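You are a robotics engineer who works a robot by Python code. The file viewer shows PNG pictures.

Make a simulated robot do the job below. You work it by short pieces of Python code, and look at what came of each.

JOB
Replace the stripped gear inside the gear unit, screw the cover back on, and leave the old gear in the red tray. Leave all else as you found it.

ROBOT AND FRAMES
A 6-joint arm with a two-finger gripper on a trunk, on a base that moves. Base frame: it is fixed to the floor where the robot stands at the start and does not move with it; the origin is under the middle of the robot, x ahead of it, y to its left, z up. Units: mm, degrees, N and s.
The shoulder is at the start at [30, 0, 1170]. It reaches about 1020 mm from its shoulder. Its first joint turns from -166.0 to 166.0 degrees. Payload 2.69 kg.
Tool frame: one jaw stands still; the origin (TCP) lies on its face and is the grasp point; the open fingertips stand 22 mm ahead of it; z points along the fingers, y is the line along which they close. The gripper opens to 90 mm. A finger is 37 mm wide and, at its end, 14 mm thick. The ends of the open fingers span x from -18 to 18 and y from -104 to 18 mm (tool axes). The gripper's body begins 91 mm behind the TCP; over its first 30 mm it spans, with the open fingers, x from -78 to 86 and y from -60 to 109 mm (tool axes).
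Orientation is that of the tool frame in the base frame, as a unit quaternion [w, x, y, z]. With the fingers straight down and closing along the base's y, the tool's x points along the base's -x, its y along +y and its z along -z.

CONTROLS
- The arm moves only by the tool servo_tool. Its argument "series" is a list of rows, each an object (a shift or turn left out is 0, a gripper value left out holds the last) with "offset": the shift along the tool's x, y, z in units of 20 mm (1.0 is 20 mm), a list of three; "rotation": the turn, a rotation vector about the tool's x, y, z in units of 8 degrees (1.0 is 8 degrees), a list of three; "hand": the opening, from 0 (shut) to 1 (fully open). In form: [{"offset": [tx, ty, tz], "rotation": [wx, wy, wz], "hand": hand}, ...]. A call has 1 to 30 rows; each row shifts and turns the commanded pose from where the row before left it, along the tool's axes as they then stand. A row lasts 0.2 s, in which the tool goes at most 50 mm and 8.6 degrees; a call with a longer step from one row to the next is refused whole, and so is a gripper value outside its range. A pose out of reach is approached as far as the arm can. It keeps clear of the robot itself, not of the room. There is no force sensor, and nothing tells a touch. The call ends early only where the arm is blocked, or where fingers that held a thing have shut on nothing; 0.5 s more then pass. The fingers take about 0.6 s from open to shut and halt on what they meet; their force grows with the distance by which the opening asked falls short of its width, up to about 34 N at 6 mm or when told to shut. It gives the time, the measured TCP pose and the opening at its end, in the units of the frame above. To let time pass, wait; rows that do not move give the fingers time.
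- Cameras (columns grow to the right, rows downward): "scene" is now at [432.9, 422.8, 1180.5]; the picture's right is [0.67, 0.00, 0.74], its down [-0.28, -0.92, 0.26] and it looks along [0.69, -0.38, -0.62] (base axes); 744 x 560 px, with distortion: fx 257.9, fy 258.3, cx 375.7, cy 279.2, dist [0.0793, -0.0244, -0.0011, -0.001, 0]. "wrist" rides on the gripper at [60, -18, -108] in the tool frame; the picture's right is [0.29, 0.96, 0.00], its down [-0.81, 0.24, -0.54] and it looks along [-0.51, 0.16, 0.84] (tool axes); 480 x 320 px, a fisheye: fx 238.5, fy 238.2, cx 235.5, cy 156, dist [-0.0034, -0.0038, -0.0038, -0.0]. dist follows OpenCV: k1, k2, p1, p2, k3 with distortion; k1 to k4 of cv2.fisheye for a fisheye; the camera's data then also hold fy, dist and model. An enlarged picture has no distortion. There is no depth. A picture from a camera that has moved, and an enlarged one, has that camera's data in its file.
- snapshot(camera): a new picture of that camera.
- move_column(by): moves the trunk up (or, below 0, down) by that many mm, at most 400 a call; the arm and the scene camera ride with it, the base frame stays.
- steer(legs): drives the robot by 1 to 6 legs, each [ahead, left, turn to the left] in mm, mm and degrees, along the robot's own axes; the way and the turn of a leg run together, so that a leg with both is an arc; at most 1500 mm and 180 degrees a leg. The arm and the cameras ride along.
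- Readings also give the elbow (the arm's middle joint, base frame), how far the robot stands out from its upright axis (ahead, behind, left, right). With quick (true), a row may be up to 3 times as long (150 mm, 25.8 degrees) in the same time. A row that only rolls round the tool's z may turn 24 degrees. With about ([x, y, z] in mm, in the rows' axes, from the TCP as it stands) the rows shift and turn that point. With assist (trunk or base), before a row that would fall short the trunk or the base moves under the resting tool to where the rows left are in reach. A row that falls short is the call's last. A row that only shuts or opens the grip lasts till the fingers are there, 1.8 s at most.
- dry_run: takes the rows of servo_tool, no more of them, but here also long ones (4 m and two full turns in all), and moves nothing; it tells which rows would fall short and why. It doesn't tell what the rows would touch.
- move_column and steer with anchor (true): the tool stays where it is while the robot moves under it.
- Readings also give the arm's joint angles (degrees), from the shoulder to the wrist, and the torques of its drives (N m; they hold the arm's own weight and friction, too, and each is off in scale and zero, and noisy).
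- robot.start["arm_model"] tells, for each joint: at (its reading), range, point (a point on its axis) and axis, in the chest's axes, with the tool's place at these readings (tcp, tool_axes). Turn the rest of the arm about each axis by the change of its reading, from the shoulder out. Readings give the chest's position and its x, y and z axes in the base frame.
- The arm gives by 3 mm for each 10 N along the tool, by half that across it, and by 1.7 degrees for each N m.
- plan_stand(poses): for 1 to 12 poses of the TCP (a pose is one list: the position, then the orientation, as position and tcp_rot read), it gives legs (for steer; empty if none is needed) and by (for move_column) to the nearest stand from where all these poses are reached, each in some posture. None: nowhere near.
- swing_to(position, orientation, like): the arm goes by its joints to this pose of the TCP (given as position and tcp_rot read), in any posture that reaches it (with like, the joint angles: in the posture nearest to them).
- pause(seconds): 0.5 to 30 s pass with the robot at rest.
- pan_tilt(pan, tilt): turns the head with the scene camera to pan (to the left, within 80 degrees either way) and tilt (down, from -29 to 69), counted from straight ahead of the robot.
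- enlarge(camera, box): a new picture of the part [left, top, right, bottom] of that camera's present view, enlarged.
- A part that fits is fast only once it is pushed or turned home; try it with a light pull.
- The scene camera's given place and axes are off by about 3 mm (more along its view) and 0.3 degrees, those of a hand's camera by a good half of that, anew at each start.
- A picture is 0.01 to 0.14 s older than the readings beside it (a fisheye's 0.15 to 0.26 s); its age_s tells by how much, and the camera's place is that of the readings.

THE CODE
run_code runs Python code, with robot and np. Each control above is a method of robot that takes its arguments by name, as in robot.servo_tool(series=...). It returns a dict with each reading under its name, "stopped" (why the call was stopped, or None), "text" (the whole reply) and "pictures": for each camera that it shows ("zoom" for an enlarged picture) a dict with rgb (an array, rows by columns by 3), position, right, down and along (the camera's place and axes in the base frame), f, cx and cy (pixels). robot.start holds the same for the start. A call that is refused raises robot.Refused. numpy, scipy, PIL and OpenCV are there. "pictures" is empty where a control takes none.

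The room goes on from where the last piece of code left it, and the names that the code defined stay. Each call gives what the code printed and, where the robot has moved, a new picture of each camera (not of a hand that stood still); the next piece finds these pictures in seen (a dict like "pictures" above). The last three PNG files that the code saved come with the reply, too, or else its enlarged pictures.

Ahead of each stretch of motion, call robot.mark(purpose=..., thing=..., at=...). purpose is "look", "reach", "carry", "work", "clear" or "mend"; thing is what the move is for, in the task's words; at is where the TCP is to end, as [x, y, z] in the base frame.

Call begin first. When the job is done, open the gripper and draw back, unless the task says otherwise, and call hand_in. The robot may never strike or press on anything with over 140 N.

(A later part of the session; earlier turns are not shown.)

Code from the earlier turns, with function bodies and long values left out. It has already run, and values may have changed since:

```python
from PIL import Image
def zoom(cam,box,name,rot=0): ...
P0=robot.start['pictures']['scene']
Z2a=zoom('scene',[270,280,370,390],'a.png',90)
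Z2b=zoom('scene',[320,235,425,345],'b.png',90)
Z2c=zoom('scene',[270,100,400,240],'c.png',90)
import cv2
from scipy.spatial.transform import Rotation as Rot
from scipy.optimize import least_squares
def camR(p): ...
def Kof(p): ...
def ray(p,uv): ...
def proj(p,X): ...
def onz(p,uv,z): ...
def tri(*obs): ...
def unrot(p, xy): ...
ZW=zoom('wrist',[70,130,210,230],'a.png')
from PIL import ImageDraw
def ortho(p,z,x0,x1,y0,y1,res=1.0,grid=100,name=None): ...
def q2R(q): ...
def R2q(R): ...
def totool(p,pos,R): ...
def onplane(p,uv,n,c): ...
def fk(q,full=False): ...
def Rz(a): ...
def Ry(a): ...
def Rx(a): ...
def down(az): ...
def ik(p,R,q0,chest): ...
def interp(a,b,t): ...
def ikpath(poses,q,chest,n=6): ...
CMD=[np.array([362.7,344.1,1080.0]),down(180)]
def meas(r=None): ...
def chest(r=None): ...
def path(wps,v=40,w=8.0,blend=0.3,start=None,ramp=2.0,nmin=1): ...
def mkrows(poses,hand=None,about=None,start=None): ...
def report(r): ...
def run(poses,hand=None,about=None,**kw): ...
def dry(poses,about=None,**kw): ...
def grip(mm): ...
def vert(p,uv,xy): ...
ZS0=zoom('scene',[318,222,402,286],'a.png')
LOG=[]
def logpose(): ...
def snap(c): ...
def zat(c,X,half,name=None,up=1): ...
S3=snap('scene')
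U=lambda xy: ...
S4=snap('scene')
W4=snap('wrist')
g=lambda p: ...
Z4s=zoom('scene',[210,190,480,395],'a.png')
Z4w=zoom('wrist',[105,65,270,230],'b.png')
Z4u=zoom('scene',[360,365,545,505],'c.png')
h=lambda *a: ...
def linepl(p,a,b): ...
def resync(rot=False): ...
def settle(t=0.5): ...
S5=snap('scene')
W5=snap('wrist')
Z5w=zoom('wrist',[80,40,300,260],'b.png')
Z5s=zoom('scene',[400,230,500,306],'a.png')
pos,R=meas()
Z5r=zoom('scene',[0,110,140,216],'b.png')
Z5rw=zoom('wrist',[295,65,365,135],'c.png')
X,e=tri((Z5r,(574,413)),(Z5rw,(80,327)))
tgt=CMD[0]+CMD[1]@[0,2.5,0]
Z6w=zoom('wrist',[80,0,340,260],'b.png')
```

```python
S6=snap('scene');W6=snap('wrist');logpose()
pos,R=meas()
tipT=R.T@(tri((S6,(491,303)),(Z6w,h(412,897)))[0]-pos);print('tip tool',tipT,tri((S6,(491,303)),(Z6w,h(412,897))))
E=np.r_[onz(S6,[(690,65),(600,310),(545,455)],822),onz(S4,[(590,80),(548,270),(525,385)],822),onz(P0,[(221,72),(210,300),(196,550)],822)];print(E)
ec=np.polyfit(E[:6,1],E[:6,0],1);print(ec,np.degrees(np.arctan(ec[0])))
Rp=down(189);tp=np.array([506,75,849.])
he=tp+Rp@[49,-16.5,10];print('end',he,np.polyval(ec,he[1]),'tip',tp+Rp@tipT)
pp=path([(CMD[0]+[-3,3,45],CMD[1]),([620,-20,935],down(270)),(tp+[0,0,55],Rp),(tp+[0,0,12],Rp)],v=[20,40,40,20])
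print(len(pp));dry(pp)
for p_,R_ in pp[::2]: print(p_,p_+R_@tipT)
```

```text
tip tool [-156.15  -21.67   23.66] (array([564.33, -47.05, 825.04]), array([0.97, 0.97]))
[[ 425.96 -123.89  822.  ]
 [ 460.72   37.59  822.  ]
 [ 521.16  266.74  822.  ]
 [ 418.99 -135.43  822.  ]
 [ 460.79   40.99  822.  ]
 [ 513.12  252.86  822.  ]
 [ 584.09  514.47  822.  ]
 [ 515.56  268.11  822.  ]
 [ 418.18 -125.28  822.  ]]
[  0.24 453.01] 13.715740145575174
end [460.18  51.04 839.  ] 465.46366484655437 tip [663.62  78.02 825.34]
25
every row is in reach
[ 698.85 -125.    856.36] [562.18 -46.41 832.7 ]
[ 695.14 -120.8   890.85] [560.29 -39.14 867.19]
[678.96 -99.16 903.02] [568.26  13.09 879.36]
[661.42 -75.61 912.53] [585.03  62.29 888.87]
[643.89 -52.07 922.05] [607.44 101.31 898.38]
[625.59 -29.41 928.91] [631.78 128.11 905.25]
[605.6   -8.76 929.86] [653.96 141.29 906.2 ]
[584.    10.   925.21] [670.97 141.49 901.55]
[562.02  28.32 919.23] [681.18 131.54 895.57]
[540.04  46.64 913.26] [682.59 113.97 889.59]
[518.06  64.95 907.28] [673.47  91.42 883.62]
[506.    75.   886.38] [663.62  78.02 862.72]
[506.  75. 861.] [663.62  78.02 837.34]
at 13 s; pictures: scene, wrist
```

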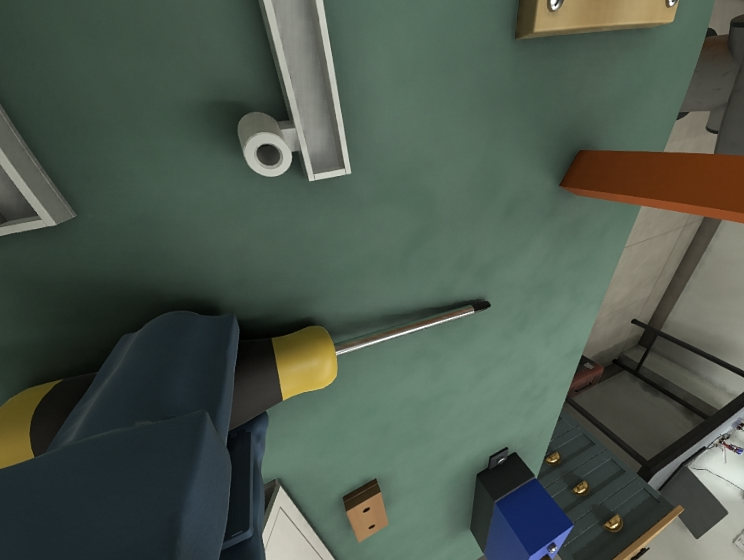

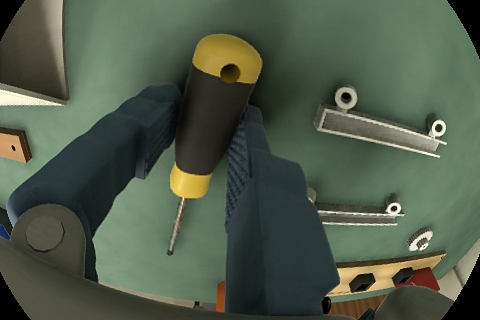

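```python
CMD[0]=CMD[0]+np.array([1.0,-0.7,-0.5])
tp=np.array([499,74,849.])
robot.mark(purpose="carry",thing="screwdriver, to the bench edge for an in-line grip",at=list(tp))
pp=path([(CMD[0]+[-3,3,65],CMD[1]),([620,-20,948],down(270)),(tp+[0,0,60],Rp),(tp+[0,0,12],Rp)],v=[25,40,40,20])
run(pp)
S7=snap('scene');W7=snap('wrist');logpose()
```

```text
t 16.1 stopped stopped in row 13: the held thing left the tool; the commanded pose is now the measured one pos [617.2 -16.8 943.4] dpos [118.2 -90.8  82.4] drot [-0.24 -0.14 78.89] gap 0.0
  q [1.7, 43.1, 0.0, 95.7, -0.2, 40.8, -89.5] tau [1.31, -25.62, -0.75, -9.67, 0.23, -0.1, -0.41] chest [3.1, 0.5, 1169.6]
time_s: 16.1
position: [617.2, -16.8, 943.4]
tcp_rot: [0.001, -0.694, 0.72, -0.002]
finger_gap: 0.0
joint angles: [1.7, 43.1, 0.0, 95.7, -0.2, 40.8, -89.5]
joint torques: [1.31, -25.62, -0.75, -9.67, 0.23, -0.1, -0.41]
elbow: [335.4, -6.7, 1437.9]
joints allow a turn about the tool's z of: [260.0, -80.0]
trunk travel left (down, up): [-239.0, 301.0]
robot x, y, heading: [2.2, 4.9, -0.2]
stands out: [677.0, 270.0, 270.0, 270.0]
chest position: [3.1, 0.5, 1169.6]
chest axes: [[1.0, -0.0001, -0.0034], [0.0001, 1.0, -0.0001], [0.0034, 0.0001, 1.0]]
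head pan, tilt: [-22.1, 28.1]
stopped in row 13: the held thing left the tool; the commanded pose is now the measured one
Traceback (most recent call last):
  File "code26", line 6, in <module>
    run(pp)
    ~~~^^^^
  File "code12", line 50, in run
    if r['stopped']: raise RuntimeError('stopped')
                     ^^^^^^^^^^^^^^^^^^^^^^^^^^^^^
RuntimeError: stopped
at 16 s; pictures: scene, wrist
```

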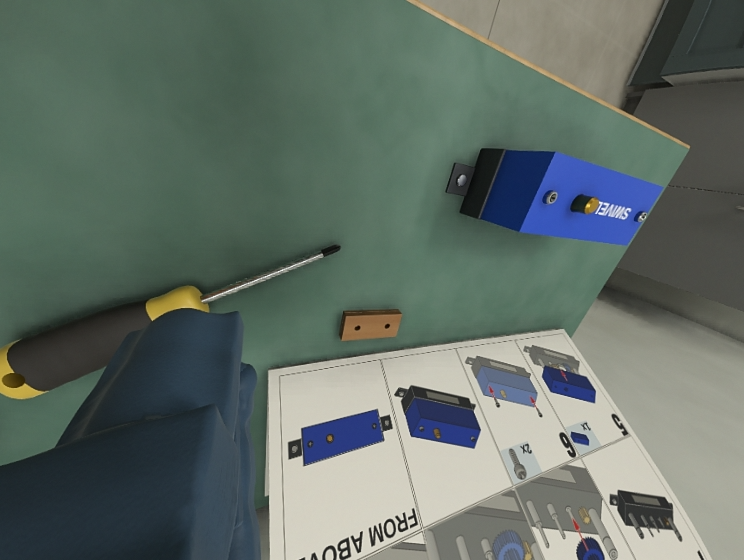

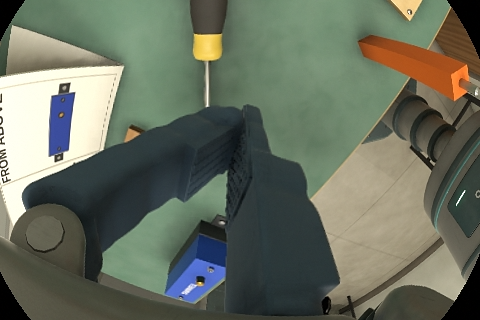

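```python
resync(True)
S7=snap('scene');W7=snap('wrist');logpose()
def bright(name,g=0.6,up=1):
    im=Image.open(name); im=im.resize((int(im.width*up),int(im.height*up)),Image.LANCZOS).point(lambda v:min(255,int(255*(v/255)**g))); im.save(name)
Z7s=zoom('scene',[90,280,330,462],'a.png');bright('a.png',0.5,1.5)
Z7w=zoom('wrist',[160,85,310,235],'b.png');bright('b.png',0.5,2)
Z7w2=zoom('wrist',[60,0,360,110],'c.png');bright('c.png',0.8,2)
```

```text
at 16 s; pictures: a.png, b.png, c.png
```

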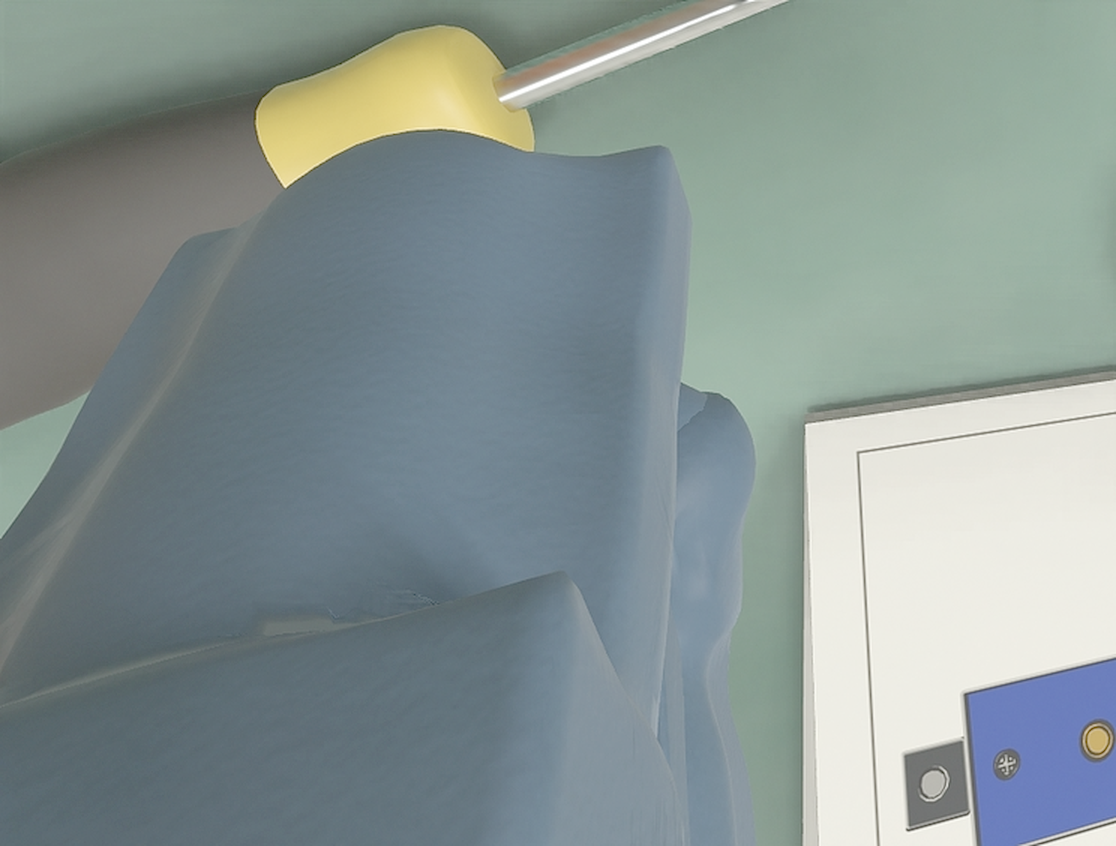

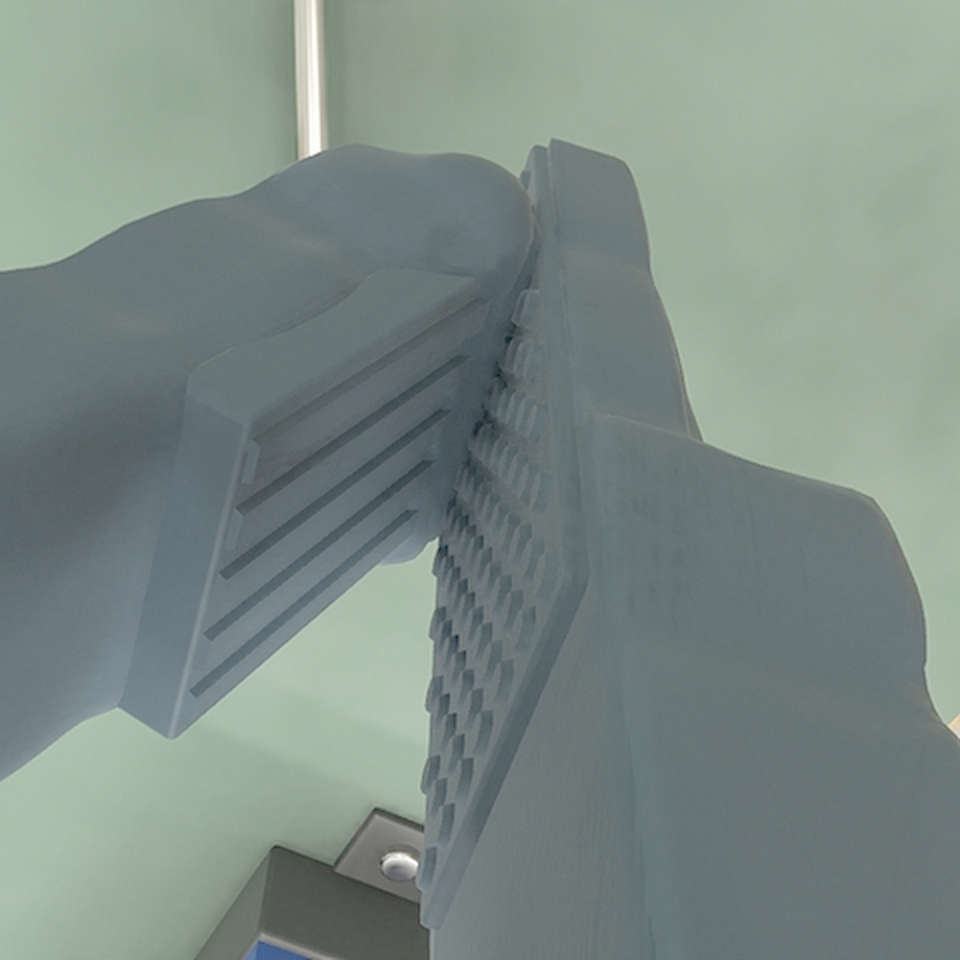

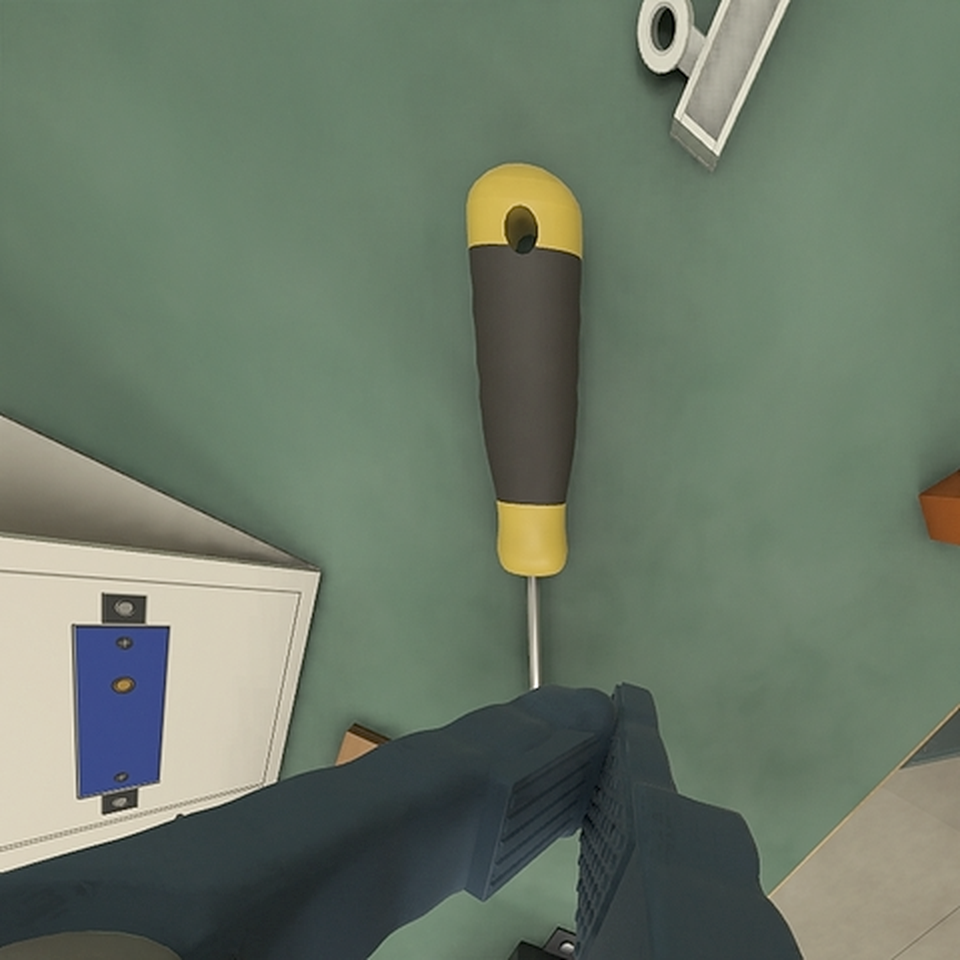

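```python
WT=dict(position=np.array([60.2,-18,-110.3]),right=np.array([.2877,.9577,0.0004]),down=np.array([-.8093,.2433,-.5346]),along=np.array([-.5122,.1535,.8451]))
def wt(p): q=dict(p);q.update(WT);return q
def sym(p,a,b):
    T=wt(p)
    f=lambda w:(onplane(T,a,[1,0,0],w[0])-onplane(T,b,[1,0,0],-w[0]))[1:]
    w=least_squares(f,[15]).x; return onplane(T,a,[1,0,0],w[0]),f(w)
pts=[]
for g_,p,a,b in [(0,Z7w,h(250,422),h(174,738)),(31.8,Z6w,h(362,527),h(347,671)),(52.3,Z5w,h(285,380),h(283,570)),(59.9,Z4w,h(92,325),h(95,610))]:
    X,e=sym(p,a,b);print(g_,X,e);pts.append(X)
w=np.mean([p[0] for p in pts])
for g_,p,a,b in [(0,Z7w,h(250,422),h(482,281)),(31.8,Z6w,h(362,527),h(438,452)),(52.3,Z5w,h(285,380),h(357,282)),(59.9,Z4w,h(92,325),h(178,178))]:
    A_,B_=onplane(wt(p),a,[1,0,0],w),onplane(wt(p),b,[1,0,0],w);d=B_-A_;print(g_,A_,B_,np.degrees(np.arctan2(d[1],d[2])))
print('moving outline closed')
for uv in [(470,275),(520,250),(530,205),(505,168),(450,153),(360,143),(255,186),(60,265)]: print(uv,onplane(wt(Z7w),h(*uv),[1,0,0],18),onplane(wt(Z7w),h(*uv),[1,0,0],15))
print('fixed')
for uv in [(535,146),(552,139),(628,162),(650,275),(590,412),(870,495)]: print(uv,onplane(wt(Z7w),h(*uv),[1,0,0],18),onplane(wt(Z7w),h(*uv),[1,0,0],16))
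print(sym(Z7w,h(570,582),h(423,925)),sym(Z7w,h(535,146),h(440,530)))
Z7t=zoom('scene',[290,210,390,286],'a.png')
Z7h=zoom('scene',[0,270,200,422],'b.png')
Z7u=zoom('scene',[440,110,680,292],'c.png')
```

```text
0 [ 13.55 -18.82 -36.63] [-0.16 -0.  ]
31.8 [ 13.45 -39.53 -28.64] [-0.06 -0.01]
52.3 [ 13.55 -51.9  -27.99] [-0.27 -0.11]
59.9 [ 13.56 -56.54 -28.29] [-0.04 -0.02]
0 [ 13.53 -18.82 -36.59] [13.53 -4.16 -7.93] 27.087521701233687
31.8 [ 13.53 -39.5  -28.78] [ 13.53 -36.39   5.87] 5.117285694636909
52.3 [ 13.53 -51.91 -27.96] [ 13.53 -55.88   5.04] -6.866566062056399
59.9 [ 13.53 -56.57 -28.22] [ 13.53 -63.48   3.51] -12.287883870592873
moving outline closed
(470, 275) [ 18.    -6.39 -17.28] [ 15.    -5.57 -10.67]
(520, 250) [ 18.    -2.47 -10.42] [15.   -1.36 -3.32]
(530, 205) [18.   -1.39 -0.79] [15.   -0.21  7.  ]
(505, 168) [18.   -3.46  6.  ] [15.   -2.42 14.27]
(450, 153) [18.   -8.38  5.82] [15.   -7.7  14.07]
(360, 143) [ 18.   -16.03   2.21] [ 15.   -15.89  10.21]
(255, 186) [ 18.   -22.85 -12.16] [ 15.   -23.19  -5.18]
(60, 265) [ 18.   -32.16 -31.64] [ 15.   -33.17 -26.05]
fixed
(535, 146) [18.   -0.5  13.71] [16.    0.33 19.59]
(552, 139) [18.    1.27 16.95] [16.    2.18 22.98]
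(628, 162) [18.    8.76 16.72] [16.   10.03 22.74]
(650, 275) [18.    8.34 -8.27] [16.    9.58 -3.43]
(590, 412) [ 18.     1.71 -32.65] [ 16.     2.64 -28.97]
(870, 495) [ 18.    20.85 -33.93] [ 16.    22.69 -30.31]
(array([ 15.1 ,   0.56, -47.15]), array([ 0.21, -0.06])) (array([20.44, -1.51,  6.53]), array([-3.1 ,  0.46]))
at 16 s; pictures: a.png, b.png, c.png
```

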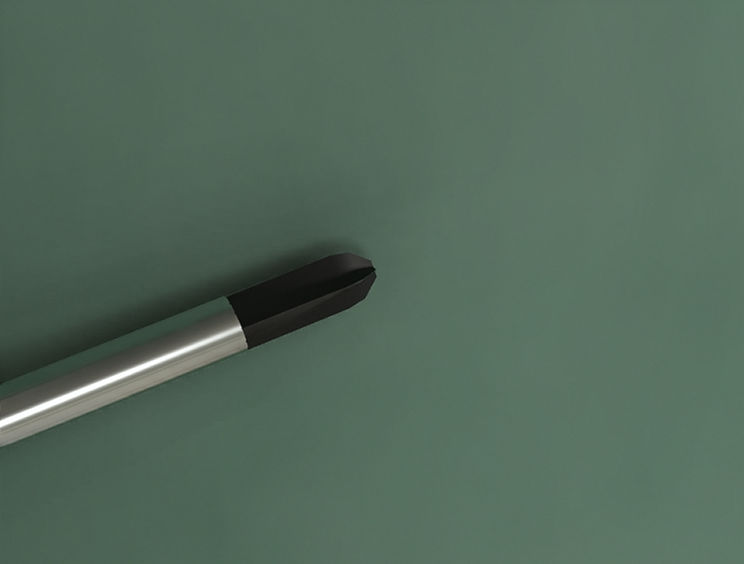

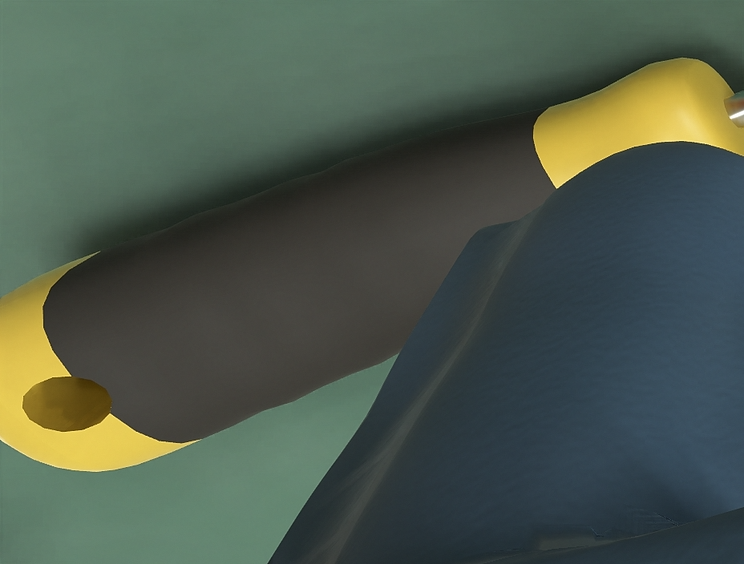

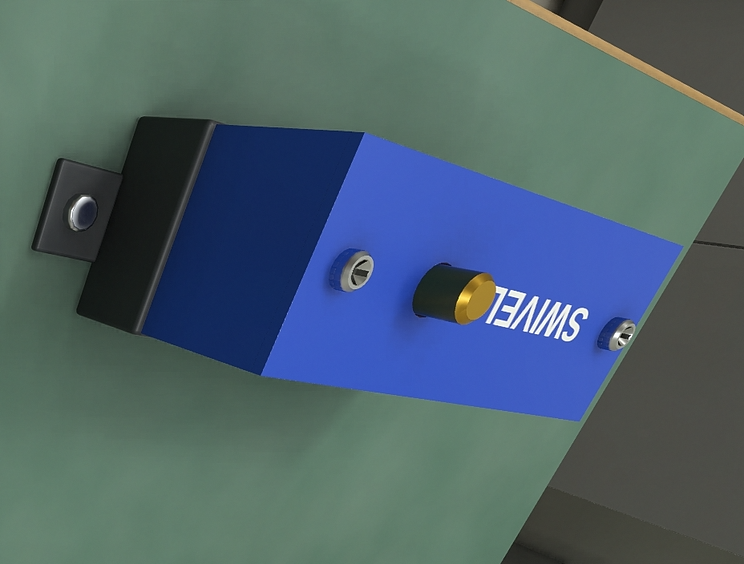

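```python
yz=np.array(pts)[:,1:]
s_=least_squares(lambda c:np.linalg.norm(yz-c[:2],axis=1)-c[2],[-49,-87,59]);PIV=s_.x[:2];print(s_.x,s_.fun)
TH=np.degrees(np.arctan2(yz[:,0]-PIV[0],yz[:,1]-PIV[1]));print(TH)
STs=[totool(l[2]['scene'],*l[0]) for l in LOG[1:]];WTs=[totool(l[2]['wrist'],*l[0]) for l in LOG]
for a in STs+WTs: print(a['position'],np.array(a['along'])*100)
ST={k:np.mean([a[k] for a in STs],0) for k in WT};WT={k:np.mean([a[k] for a in WTs],0) for k in WT}
def st(p): q=dict(p);q.update(ST);return q
def fmask(p):
    a=cv2.GaussianBlur(p['rgb'],(0,0),0.8).astype(float); return ((a[...,2]>a[...,1]*0.98)&(a[...,1]<110))|(a.max(-1)<45)
gx,gy,gz=np.meshgrid(np.arange(0,21,1.),np.arange(-30,20,0.25),np.arange(70,125,0.25),indexing='ij')
G=np.stack([gx,gy,gz],-1).reshape(-1,3);keep=np.ones(len(G),bool)
for p,th in [(wt(Z7w),TH[0]),(wt(Z5w),TH[2]),(wt(Z4w),TH[3]),(st(Z7s),TH[0]),(st(S6),TH[1]),(st(S5),TH[2]),(st(S4),TH[3]),(totool(S3,*LOG[0][0]),TH[3])]:
    m=fmask(p)
    for sg in (1,-1):
        X=(G*[sg,1,1])@Rx(-th).T+[0,PIV[0],PIV[1]]
        uv=np.round(proj(p,X)).astype(int);ok=(uv[:,0]>=0)&(uv[:,1]>=0)&(uv[:,0]<m.shape[1])&(uv[:,1]<m.shape[0])
        k=np.ones(len(G),bool);k[ok]=m[uv[ok,1],uv[ok,0]];keep&=k
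K=keep.reshape(gx.shape);wid=K.sum(0)-1
im=cv2.applyColorMap(np.clip((wid.T-8)*21,0,255).astype(np.uint8),cv2.COLORMAP_JET)[...,::-1]
im=Image.fromarray(im).resize((800,880),Image.NEAREST);d=ImageDraw.Draw(im)
for yy in range(-30,20,5):
    for zz in range(70,125,5): d.text(((yy+30)*16,(zz-70)*16),'%d,%d:%d'%(yy,zz,wid[(yy+30)*4,(zz-70)*4]),fill=(255,255,255))
im.save('a.png')
```

```text
[-49.16 -84.7   56.85] [-0.    0.03 -0.07  0.05]
[32.25  9.74 -2.76 -7.46]
[-33.7   68.27 -78.92] [-33.09 -46.88  81.9 ]
[-33.19  69.51 -77.31] [-33.3  -47.08  81.7 ]
[-34.59  70.65 -77.57] [-33.23 -47.18  81.67]
[-33.23  70.04 -77.14] [-33.2  -46.76  81.93]
[  60.6   -17.87 -110.72] [-51.29  15.6   84.42]
[  60.73  -17.88 -110.59] [-51.36  15.6   84.37]
[  60.3   -16.81 -108.33] [-51.47  15.46  84.34]
[  58.23  -16.86 -109.39] [-51.29  15.2   84.48]
[  60.66  -17.6  -109.04] [-51.25  15.69  84.43]
at 16 s; pictures: a.png
```

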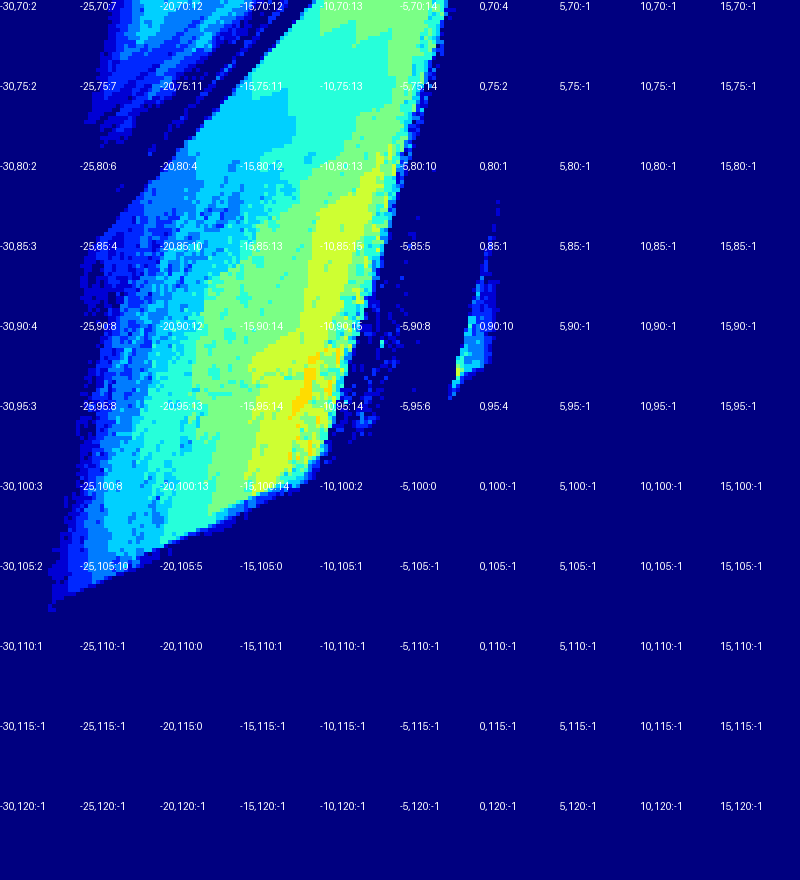

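```python
k=lambda *a:np.array(a)/1.5
def mirror(p):
    q=dict(p);return q
print(tri((st(Z7s),k(190,237)),(wt(Z7w),h(626,160))))
# symmetric: -x corner seen by scene mirrored
def trir(L):
    A=np.zeros((3,3));b=np.zeros(3)
    for o,d in L: M=np.eye(3)-np.outer(d,d);A+=M;b+=M@o
    X=np.linalg.solve(A,b);return X,[round(float(np.linalg.norm(np.cross(d,X-o))),2) for o,d in L]
m_=np.array([-1,1,1])
print(trir([(ST['position']*m_,ray(st(Z7s),k(666,146))*m_),(WT['position'],ray(wt(Z7w),h(626,160)))]))
print(trir([(ST['position']*m_,ray(st(Z7s),k(666,146))*m_),(ST['position'],ray(st(Z7s),k(190,237)))]))
print(trir([(ST['position']*m_,ray(st(Z7s),k(691,212))*m_),(WT['position'],ray(wt(Z7w),h(552,139)))]))
print('hole',tri((Z7h,(66,403)),(Z7w2,h(521,229))))
print('tip',onz(Z7t,(376,269),826),onz(Z7t,(376,269),829))
for a,b in [((470,246),(581,257)),((480,380),(579,385)),((498,555),(568,555))]:
    A_,B_=onz(Z7w2,h(*a),837),onz(Z7w2,h(*b),837);print((A_+B_)/2,np.linalg.norm(A_-B_))
n=linepl(Z7w2,h(525,250),h(534,685));print('tip on plane',onplane(Z7t,(376,269),n,n@Z7w2['position']))
print('rail',tri((Z5r,(574,413)),(Z5rw,(80,327)),(Z7w2,h(713,172))))
print('tall base',tri((S5,(520,174)),(S4,(502,179)),(S6,(560,185)),(Z7w2,h(928,541))))
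```

```text
(array([16.39, 10.25, 21.72]), array([0., 0.]))
(array([16.19, 10.18, 21.54]), [0.25, 0.25])
(array([16.04, 10.56, 20.98]), [0.11, 0.11])
(array([16.23,  2.77, 22.05]), [0.01, 0.01])
hole (array([ 665.69, -128.81,  845.66]), array([2.46, 2.46]))
tip [625.38  64.3  826.  ] [624.19  63.6  829.  ]
[ 666.91 -125.1   837.  ] 32.715576447896424
[660.13 -95.43 837.  ] 32.2949898589797
[649.27 -45.04 837.  ] 26.592605634065507
tip on plane [628.16  65.93 819.03]
rail (array([ 667.48, -172.32,  824.02]), array([26.54, 27.52, 50.91]))
tall base (array([491.29, -88.16, 804.44]), array([1.33, 2.79, 1.94, 2.71]))
at 16 s; pictures: none, as the robot has not moved
```

```python
Z7wu=zoom('wrist',[150,205,260,315],'a.png');bright('a.png',0.8,2)
Z7sh=zoom('scene',[250,290,490,472],'b.png')
Z7ws=zoom('wrist',[0,40,160,200],'c.png');bright('c.png',1,2)
```

```text
at 16 s; pictures: a.png, b.png, c.png
```

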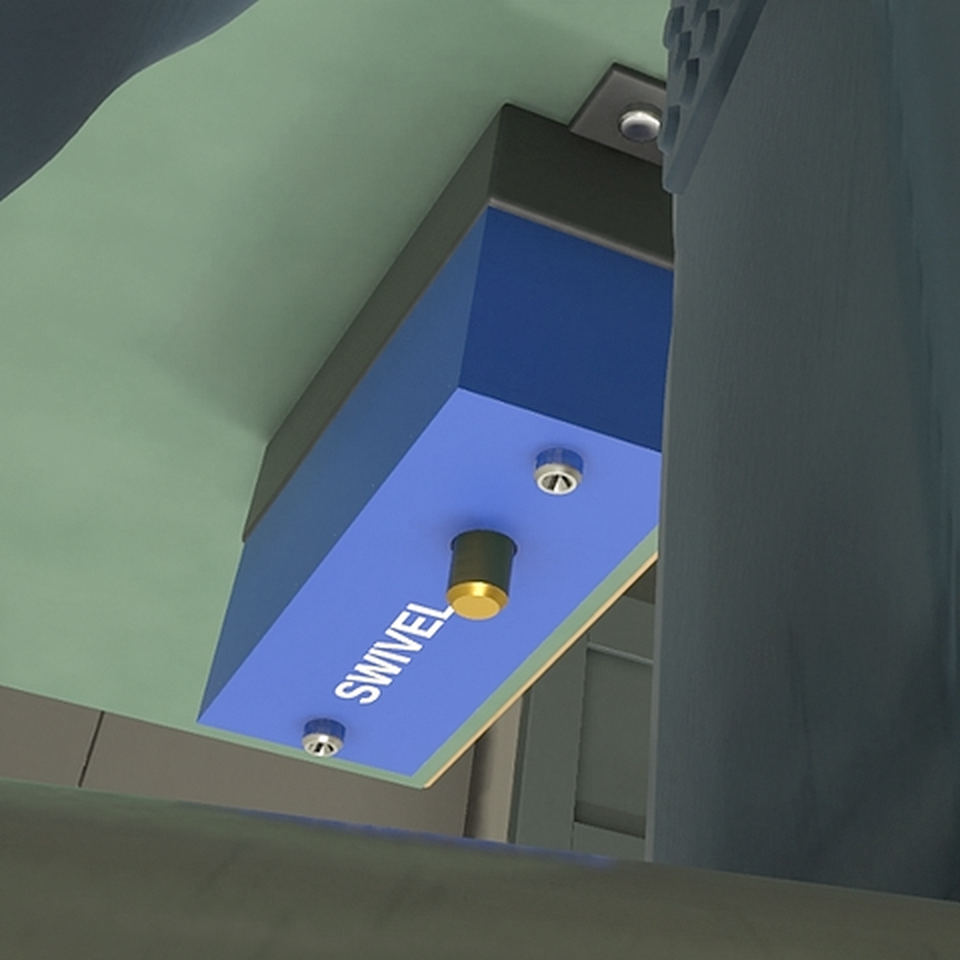

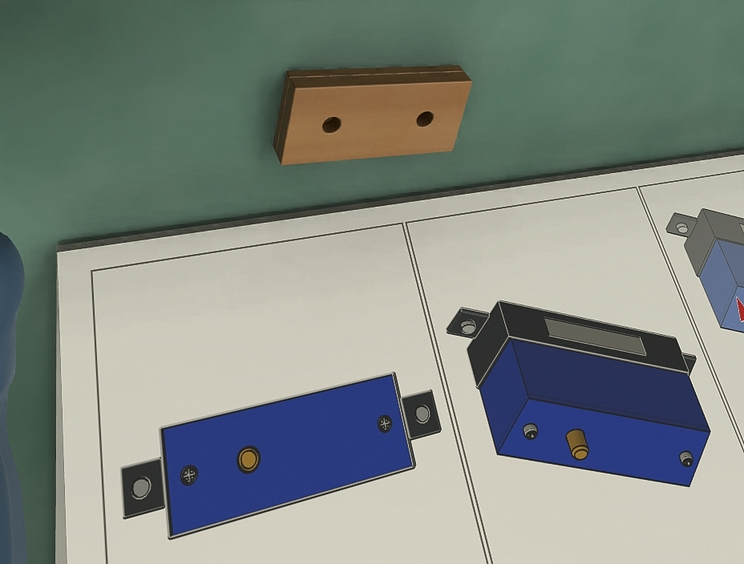

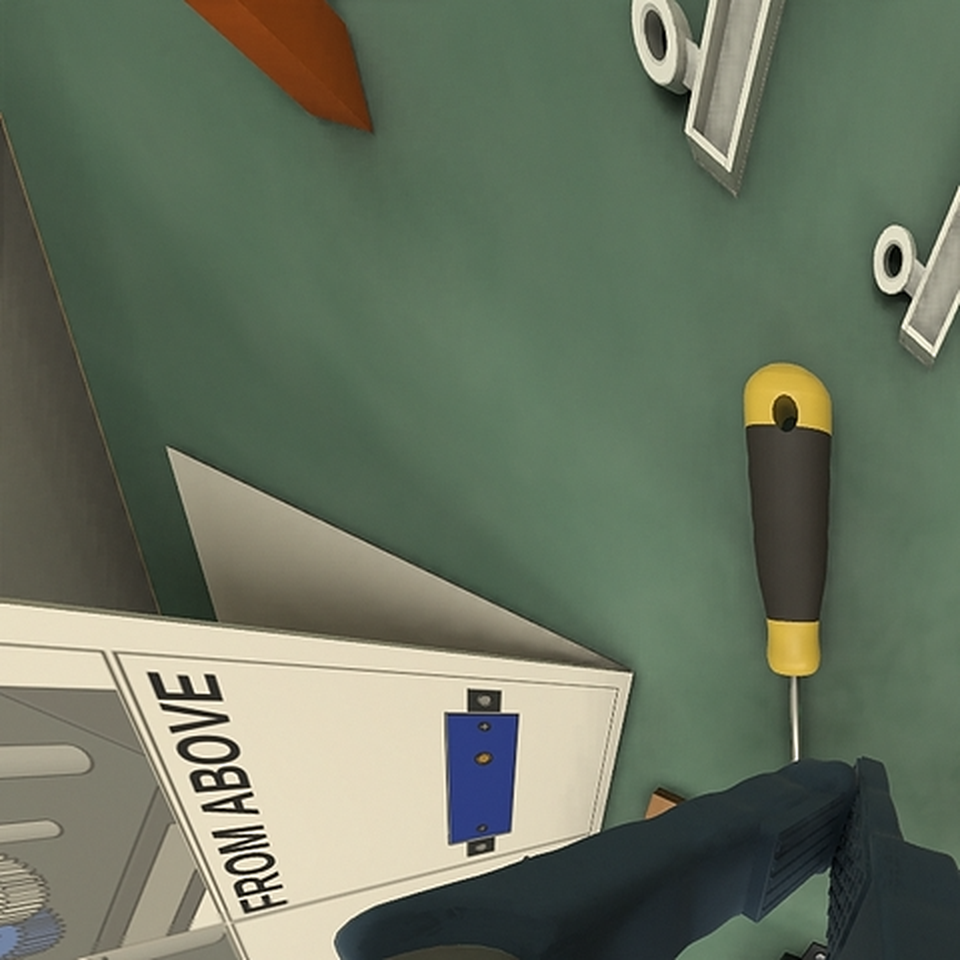

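```python
OBS=[]
def add(p,cam,stop,d,f=None,s=1.0):
    p['cam']=cam;p['stop']=stop
    for n,uv in d.items(): OBS.append((p,n,np.array(f(uv) if f else uv,float),s))
H2=lambda uv:np.array(uv)/2-0.25
add(ZW,'wrist',0,dict(brass=(260,259),sR=(209,229),sL=(393,304),cFR=(181,245),cNR=(205,187),cNL=(427,278),cFL=(395,330),hR=(63,257),hL=(108,273)))
add(Z2c,'scene',0,dict(brass=(111,335),sR=(222,360),cFR=(249,309),cNR=(261,438),hR=(359,203),hL=(294,190),fb=(434,47),fR=(482,61),fL=(337,18)),lambda uv:unrot(Z2c,uv))
add(Z2b,'scene',0,dict(ring1=(243,453),ring2=(193,339)),lambda uv:unrot(Z2b,uv))
add(Z2a,'scene',0,dict(bs1=(127,371),bs2=(182,494)),lambda uv:unrot(Z2a,uv),1.5)
add(ZS0,'scene',0,dict(tip0=(57,364),hole0=(643,296)),s=2)
add(Z4u,'scene',4,dict(brass=(646,386),sR=(640,313),sL=(600,483),cFR=(569,322),cNR=(700,245),cFL=(535,521),cNL=(643,452),hR=(104,177),hL=(118,241)))
add(Z4s,'scene',4,dict(tip0=(698,187),hole0=(97,367)))
add(Z4w,'wrist',4,dict(tip0=(440,887),hole0=(546,226)),H2)
add(S4,'scene',4,dict(ring1=(342,171.5),ring2=(203,201),bs1=(480,85),bs2=(554,70),post=(502,179)),s=0.7)
add(W4,'wrist',4,dict(ring2=(273,105)),s=0.7)
add(S5,'scene',5,dict(ring1=(261.5,140),bs1=(499,13),post=(520,174),hR=(355,472),hL=(360,489)),s=0.7)
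add(Z5s,'scene',5,dict(tip0=(481,376)),s=3)
add(Z5w,'wrist',5,dict(tip0=(499,806),hole0=(678,162)),H2)
add(W5,'wrist',5,dict(hR=(31,134),hL=(14,131)),s=0.7)
add(Z5r,'scene',5,dict(rail=(574,413)),s=2)
add(Z5rw,'wrist',5,dict(rail=(80,327),ring2=(256,178)),s=2)
add(Z7u,'scene',7,dict(brass=(481,299),sR=(361,272),sL=(626,336),cFR=(262,375),cNR=(365,132),cFL=(580,421),cNL=(684,246),baseFR=(77,313)))
add(Z7wu,'wrist',7,dict(brass=(477,606),sR=(558,483),sL=(321,747),cFR=(458,387),cFL=(198,721),cNL=(411,776),baseFR=(505,102)),H2)
add(Z7sh,'scene',7,dict(hR=(332,124),hL=(425,119),fb=(248,460),fR=(141,488),fL=(422,414),fc=(91,270)))
add(Z7w2,'wrist',7,dict(hole1=(521,229),fb=(123,685),fR=(124,607),fL=(120,802),fc=(301,591),ring1=(662,25)),H2)
add(Z7ws,'wrist',7,dict(rail=(738,198),ring2=(651,38)),H2,1.5)
add(Z7h,'scene',7,dict(hole1=(66,403)),s=1.5)
add(W7,'wrist',7,dict(bs1=(409,12)),s=0.7)
CAL={'scene':np.zeros(6),'wrist':np.zeros(6)};STOP={};PT={}
def fix(p,cal=None,sc=None):
    c=CAL[p['cam']] if cal is None else cal
    Rc=camR(p);o=p['position']+Rc@c[:3];Rc=Rc@Rot.from_rotvec(np.radians(c[3:])).as_matrix()
    s=STOP.get(p.get('stop')) if sc is None else sc
    if s is not None:
        o=o+s[:3];Rc=Rot.from_rotvec(np.radians(s[3:])).as_matrix()@Rc
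    q=dict(p);q.update(position=o,right=Rc[:,0],down=Rc[:,1],along=Rc[:,2]);return q
def BA(sp=0.5,sr=0.08,show=True):
    names=[n for n in dict.fromkeys(o[1] for o in OBS) if sum(o[1]==n for o in OBS)>1]
    ob=[o for o in OBS if o[1] in names];stops=list(dict.fromkeys(o[0]['stop'] for o in ob))
    X0=np.array([tri(*[(o[0],o[2]) for o in ob if o[1]==n])[0] for n in names])
    Rc=np.array([camR(o[0]) for o in ob]);O=np.array([o[0]['position'] for o in ob])
    D=np.array([camR(o[0]).T@ray(o[0],o[2]) for o in ob]);Wt=np.array([1/np.hypot(o[3]/o[0]['f'],0.0004) for o in ob])
    ci=np.array([o[0]['cam']=='wrist' for o in ob]).astype(int);si=np.array([stops.index(o[0]['stop']) for o in ob]);ni=np.array([names.index(o[1]) for o in ob])
    ns=len(stops)
    def f(x):
        c=x[:12].reshape(2,6);s=x[12:12+6*ns].reshape(-1,6);X=x[12+6*ns:].reshape(-1,3)+X0
        o=O+np.einsum('nij,nj->ni',Rc,c[ci,:3])+s[si,:3]
        d=Rot.from_rotvec(np.radians(s[si,3:])).apply(np.einsum('nij,nj->ni',Rc,Rot.from_rotvec(np.radians(c[ci,3:])).apply(D)))
        v=X[ni]-o;v/=np.linalg.norm(v,axis=1)[:,None]
        return np.r_[((v-d)*Wt[:,None]).ravel(),(c/[[2,2,4,.25,.25,.25],[1.2,1.2,2,.15,.15,.15]]).ravel(),(s/[sp,sp,sp,sr,sr,sr]).ravel()]
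    s=least_squares(f,np.zeros(12+6*ns+X0.size),loss='soft_l1',f_scale=2);x=s.x
    sd=np.sqrt(np.diag(np.linalg.inv(s.jac.T@s.jac)))
    CAL['scene'],CAL['wrist']=x[:6],x[6:12]
    STOP.update(zip(stops,x[12:12+6*ns].reshape(-1,6)));PT.update(zip(names,x[12+6*ns:].reshape(-1,3)+X0))
    e=np.linalg.norm(s.fun[:3*len(ob)].reshape(-1,3),axis=1)
    print('cost',s.cost,'n',len(ob),CAL,sd[:12]);print([(o[0]['stop'],o[0]['cam'],o[1],round(float(a),1)) for o,a in zip(ob,e) if a>2])
    if show:
        for k_ in stops: print(k_,STOP[k_])
        for n,d in zip(names,sd[12+6*ns:].reshape(-1,3)): print(n,PT[n],d)
BA()
```

```text
cost 278.4338824225206 n 87 {'scene': array([-0.98,  0.38,  6.07, -0.05, -0.09, -0.32]), 'wrist': array([-3.52, -2.59,  5.64, -0.14,  0.3 , -0.22])} [0.98 0.77 1.11 0.1  0.11 0.1  0.76 1.11 1.27 0.1  0.14 0.11]
[(0, 'wrist', 'cNL', 3.4), (0, 'scene', 'brass', 2.1), (5, 'wrist', 'hL', 3.0), (7, 'wrist', 'hole1', 5.5), (7, 'wrist', 'ring1', 2.4), (7, 'wrist', 'bs1', 69.1)]
0 [-0.02 -0.01  0.2   0.06 -0.04  0.09]
4 [-0.11  0.64 -0.08 -0.07  0.   -0.09]
5 [ 0.3  -0.12  0.25  0.02 -0.03 -0.04]
7 [-0.17 -0.45 -0.38  0.01  0.    0.01]
brass [602.23 232.41 893.78] [0.64 0.67 1.41]
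sR [593.94 199.13 887.  ] [0.59 0.61 1.4 ]
sL [623.65 314.75 886.97] [0.79 0.86 1.54]
cFR [615.9  181.22 883.19] [0.56 0.6  1.4 ]
cNR [566.1  194.07 883.12] [0.61 0.6  1.4 ]
cNL [601.32 332.07 883.1 ] [0.84 0.88 1.57]
cFL [651.36 319.82 883.14] [0.8  0.92 1.55]
hR [709.48  70.88 828.02] [0.51 0.59 1.41]
hL [717.58 101.53 827.75] [0.54 0.61 1.42]
fb [774.02  25.94 877.56] [1.   0.68 1.52]
fR [767.76  -1.68 877.81] [1.07 0.73 1.55]
fL [784.77  77.69 877.78] [0.95 0.66 1.5 ]
ring1 [ 642.12 -169.87  832.66] [0.7  0.82 1.59]
ring2 [ 718.25 -189.5   832.35] [0.74 0.87 1.58]
bs1 [ 531.44 -172.69  827.36] [0.96 0.93 1.61]
bs2 [ 470.28 -157.06  827.95] [1.04 1.16 1.62]
tip0 [568.45 -49.33 824.7 ] [0.61 0.73 1.44]
hole0 [ 742.44 -121.97  850.06] [0.66 0.73 1.44]
post [510.99 -95.65 815.45] [9.41 5.74 9.96]
rail [ 696.42 -174.32  820.25] [0.69 0.81 1.5 ]
baseFR [616.35 179.75 818.22] [0.7  1.33 2.1 ]
fc [739.45  -4.85 826.72] [1.69 0.71 2.22]
hole1 [ 665.43 -126.27  845.04] [1.84 2.2  2.88]
at 16 s; pictures: none, as the robot has not moved
```

```python
OBS[:]=[o for o in OBS if not (o[0]['stop']==7 and o[1] in('bs1','hole1'))]
add(W7,'wrist',7,dict(bs2=(409,12)),s=1)
BA()
F=fix(Z7w2)
for a,b in [((470,246),(581,257)),((480,380),(579,385)),((498,555),(568,555))]:
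    A_,B_=onz(F,h(*a),834),onz(F,h(*b),834);print((A_+B_)/2,np.linalg.norm(A_-B_))
n=linepl(F,h(525,250),h(534,685));print('tip on plane',onplane(fix(Z7t|dict(cam='scene',stop=7)),(376,269),n,n@F['position']))
print(onz(F,h(521,229),849),onz(fix(Z7h),(66,403),849))
```

```text
cost 54.50187681334249 n 85 {'scene': array([-1.1 , -0.19,  5.31, -0.15, -0.06, -0.32]), 'wrist': array([-2.79, -1.93,  5.28, -0.09,  0.28, -0.17])} [0.93 0.76 1.06 0.1  0.1  0.09 0.72 1.03 1.2  0.1  0.13 0.1 ]
[(0, 'wrist', 'cNL', 3.5), (4, 'wrist', 'tip0', 2.0), (5, 'wrist', 'hL', 3.4)]
0 [-0.05 -0.11  0.18  0.03 -0.05  0.1 ]
4 [-0.08  0.58 -0.23 -0.08 -0.01 -0.06]
5 [ 0.39 -0.21  0.1   0.03 -0.05 -0.01]
7 [-0.24 -0.2  -0.05  0.    0.02 -0.07]
brass [601.95 232.77 894.33] [0.63 0.65 1.35]
sR [593.61 199.47 887.52] [0.58 0.6  1.34]
sL [623.5  315.07 887.59] [0.78 0.85 1.48]
cFR [615.59 181.54 883.69] [0.55 0.59 1.33]
cNR [565.73 194.38 883.6 ] [0.6  0.59 1.34]
cNL [601.18 332.38 883.73] [0.83 0.88 1.5 ]
cFL [651.26 320.12 883.75] [0.79 0.91 1.48]
hR [709.49  70.78 828.25] [0.51 0.58 1.34]
hL [717.6  101.5  828.04] [0.54 0.59 1.36]
fb [773.91  25.7  878.1 ] [0.98 0.66 1.45]
fR [767.61  -1.99 878.34] [1.03 0.7  1.47]
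fL [784.73  77.55 878.33] [0.94 0.65 1.43]
ring1 [ 642.13 -170.62  833.06] [0.68 0.8  1.52]
ring2 [ 718.14 -190.19  833.04] [0.71 0.86 1.5 ]
bs1 [ 532.64 -173.77  828.27] [1.01 0.9  1.55]
bs2 [ 470.31 -158.1   828.15] [1.05 1.09 1.57]
tip0 [568.41 -50.   824.96] [0.61 0.71 1.38]
hole0 [ 742.31 -122.78  850.63] [0.64 0.71 1.38]
post [510.78 -96.24 815.43] [9.42 5.76 9.94]
rail [ 696.32 -175.06  820.88] [0.67 0.8  1.43]
baseFR [615.97 179.74 819.01] [0.69 1.31 2.01]
fc [738.46  -5.09 827.88] [1.66 0.7  2.15]
[ 668.11 -122.52  834.  ] 32.294416278865796
[661.3  -93.25 834.  ] 31.887741066893035
[650.39 -43.51 834.  ] 26.26715208933301
tip on plane [629.06  64.77 818.84]
[ 667.74 -123.14  849.  ] [ 661.94 -124.02  849.  ]
at 16 s; pictures: none, as the robot has not moved
```

```python
robot.mark(purpose="mend",thing="screwdriver",at=[645,-90,843])
settle(0.5)
S8=snap('scene');W8=snap('wrist');logpose()
Z8w=zoom('wrist',[60,0,360,110],'c.png');bright('c.png',0.8,2)
Z8t=zoom('scene',[290,210,390,286],'a.png')
Z8h=zoom('scene',[0,270,200,422],'b.png')
a=fix(st(Z7s)|dict(cam='scene'));b=fix(wt(Z7w)|dict(cam='wrist'))
print(tri((a,k(190,237)),(b,h(626,160))))
print(trir([(a['position']*m_,ray(a,k(666,146))*m_),(b['position'],ray(b,h(626,160)))]))
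print(trir([(a['position']*m_,ray(a,k(691,212))*m_),(b['position'],ray(b,h(552,139)))]))
```

```text
t 16.8 stopped None pos [617.2 -16.9 943. ] dpos [ 0.  -0.1 -0.4] drot [ 0.    0.16 -0.  ] gap 0.0
  q [1.6, 43.2, 0.0, 95.7, -0.2, 40.8, -89.5] tau [2.14, -25.57, -1.13, -9.87, 0.26, 0.13, -0.4] chest [3.4, 0.2, 1169.5]
(array([15.19,  8.08, 24.95]), array([0., 0.]))
(array([16.12,  8.06, 24.43]), [0.72, 0.72])
(array([16.18,  0.78, 24.83]), [1.0, 1.0])
at 17 s; pictures: scene, wrist, c.png, a.png, b.png
```

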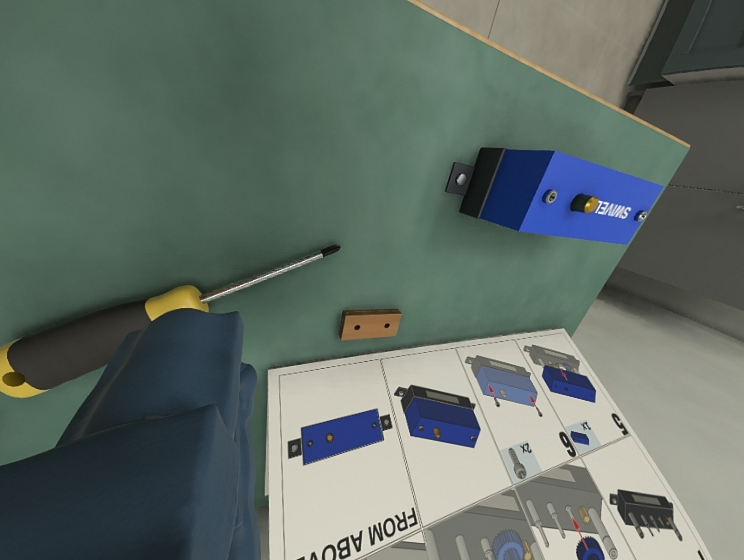

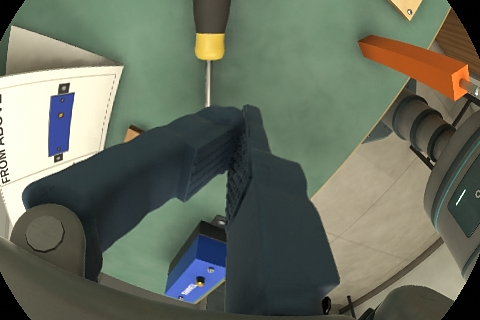

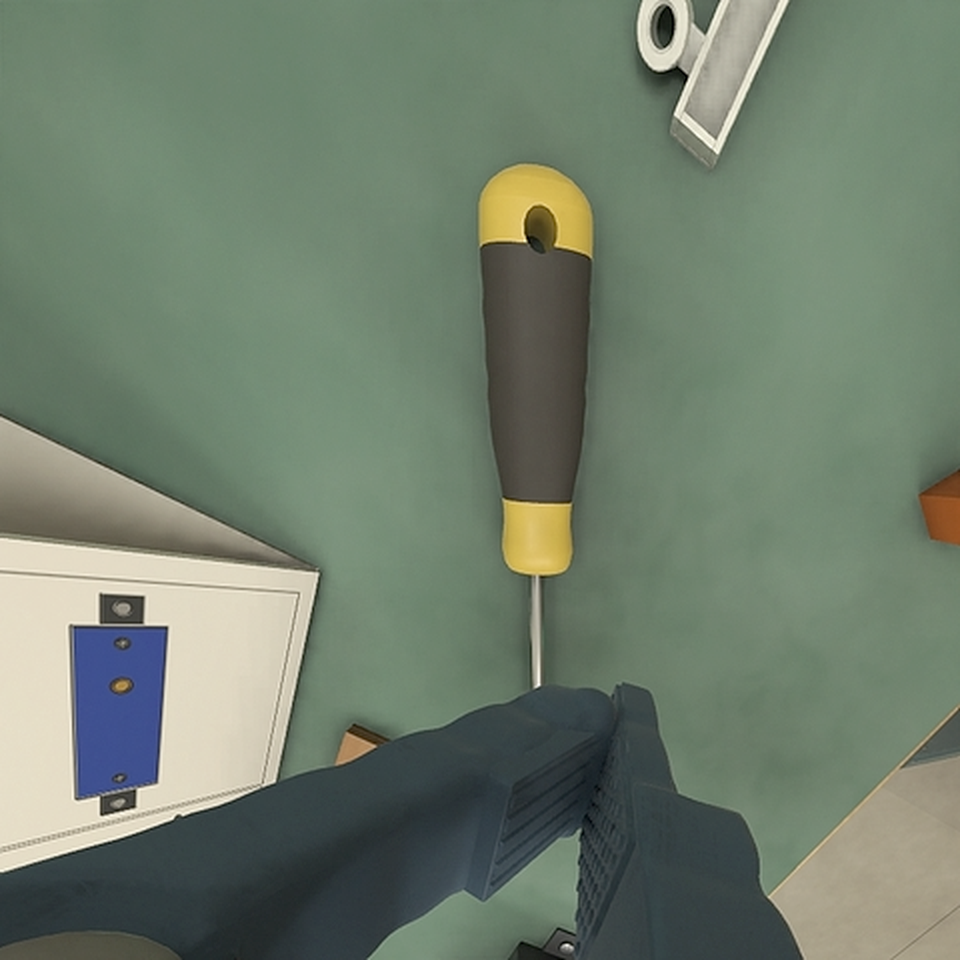

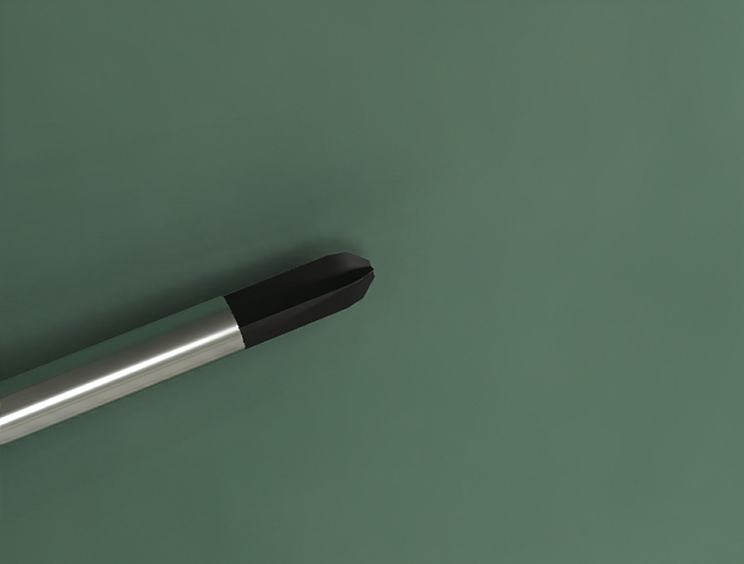

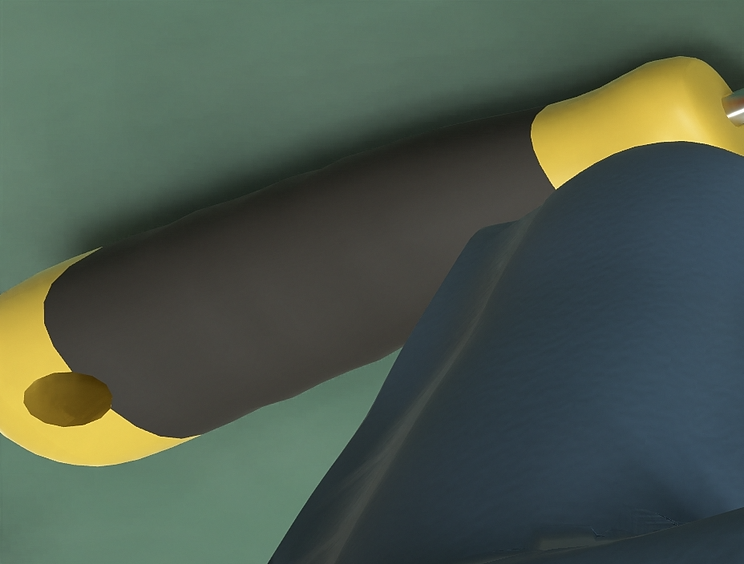

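```python
add(Z8w,'wrist',8,dict(hole1=(540,229),fb=(121,686),fR=(122,608),fL=(119,803),fc=(300,591),ring1=(661,24)),H2)
add(Z8h,'scene',8,dict(hole1=(67,399)),s=1.5)
Z8p=zoom('wrist',[350,0,480,130],'a.png');bright('a.png',1,2)
F=fix(Z8w);C_=[]
print(tri((F,h(540,229)),(fix(Z8h),(67,399))))
for a,b in [((481,245),(591,259)),((487,380),(586,385)),((502,555),(572,555))]:
    A_,B_=onz(F,h(*a),834),onz(F,h(*b),834);print((A_+B_)/2,np.linalg.norm(A_-B_));C_.append((A_+B_)/2)
Z8t['cam']='scene'
print(onz(fix(Z8t),(374,268),824))
```

```text
(array([ 662.86, -123.85,  848.38]), array([0.07, 0.07]))
[ 665.08 -122.39  834.  ] 32.112112832994406
[659.06 -92.96 834.  ] 31.961885108318715
[648.82 -42.93 834.  ] 26.326203807434357
[627.48  64.23 824.  ]
at 17 s; pictures: a.png
```

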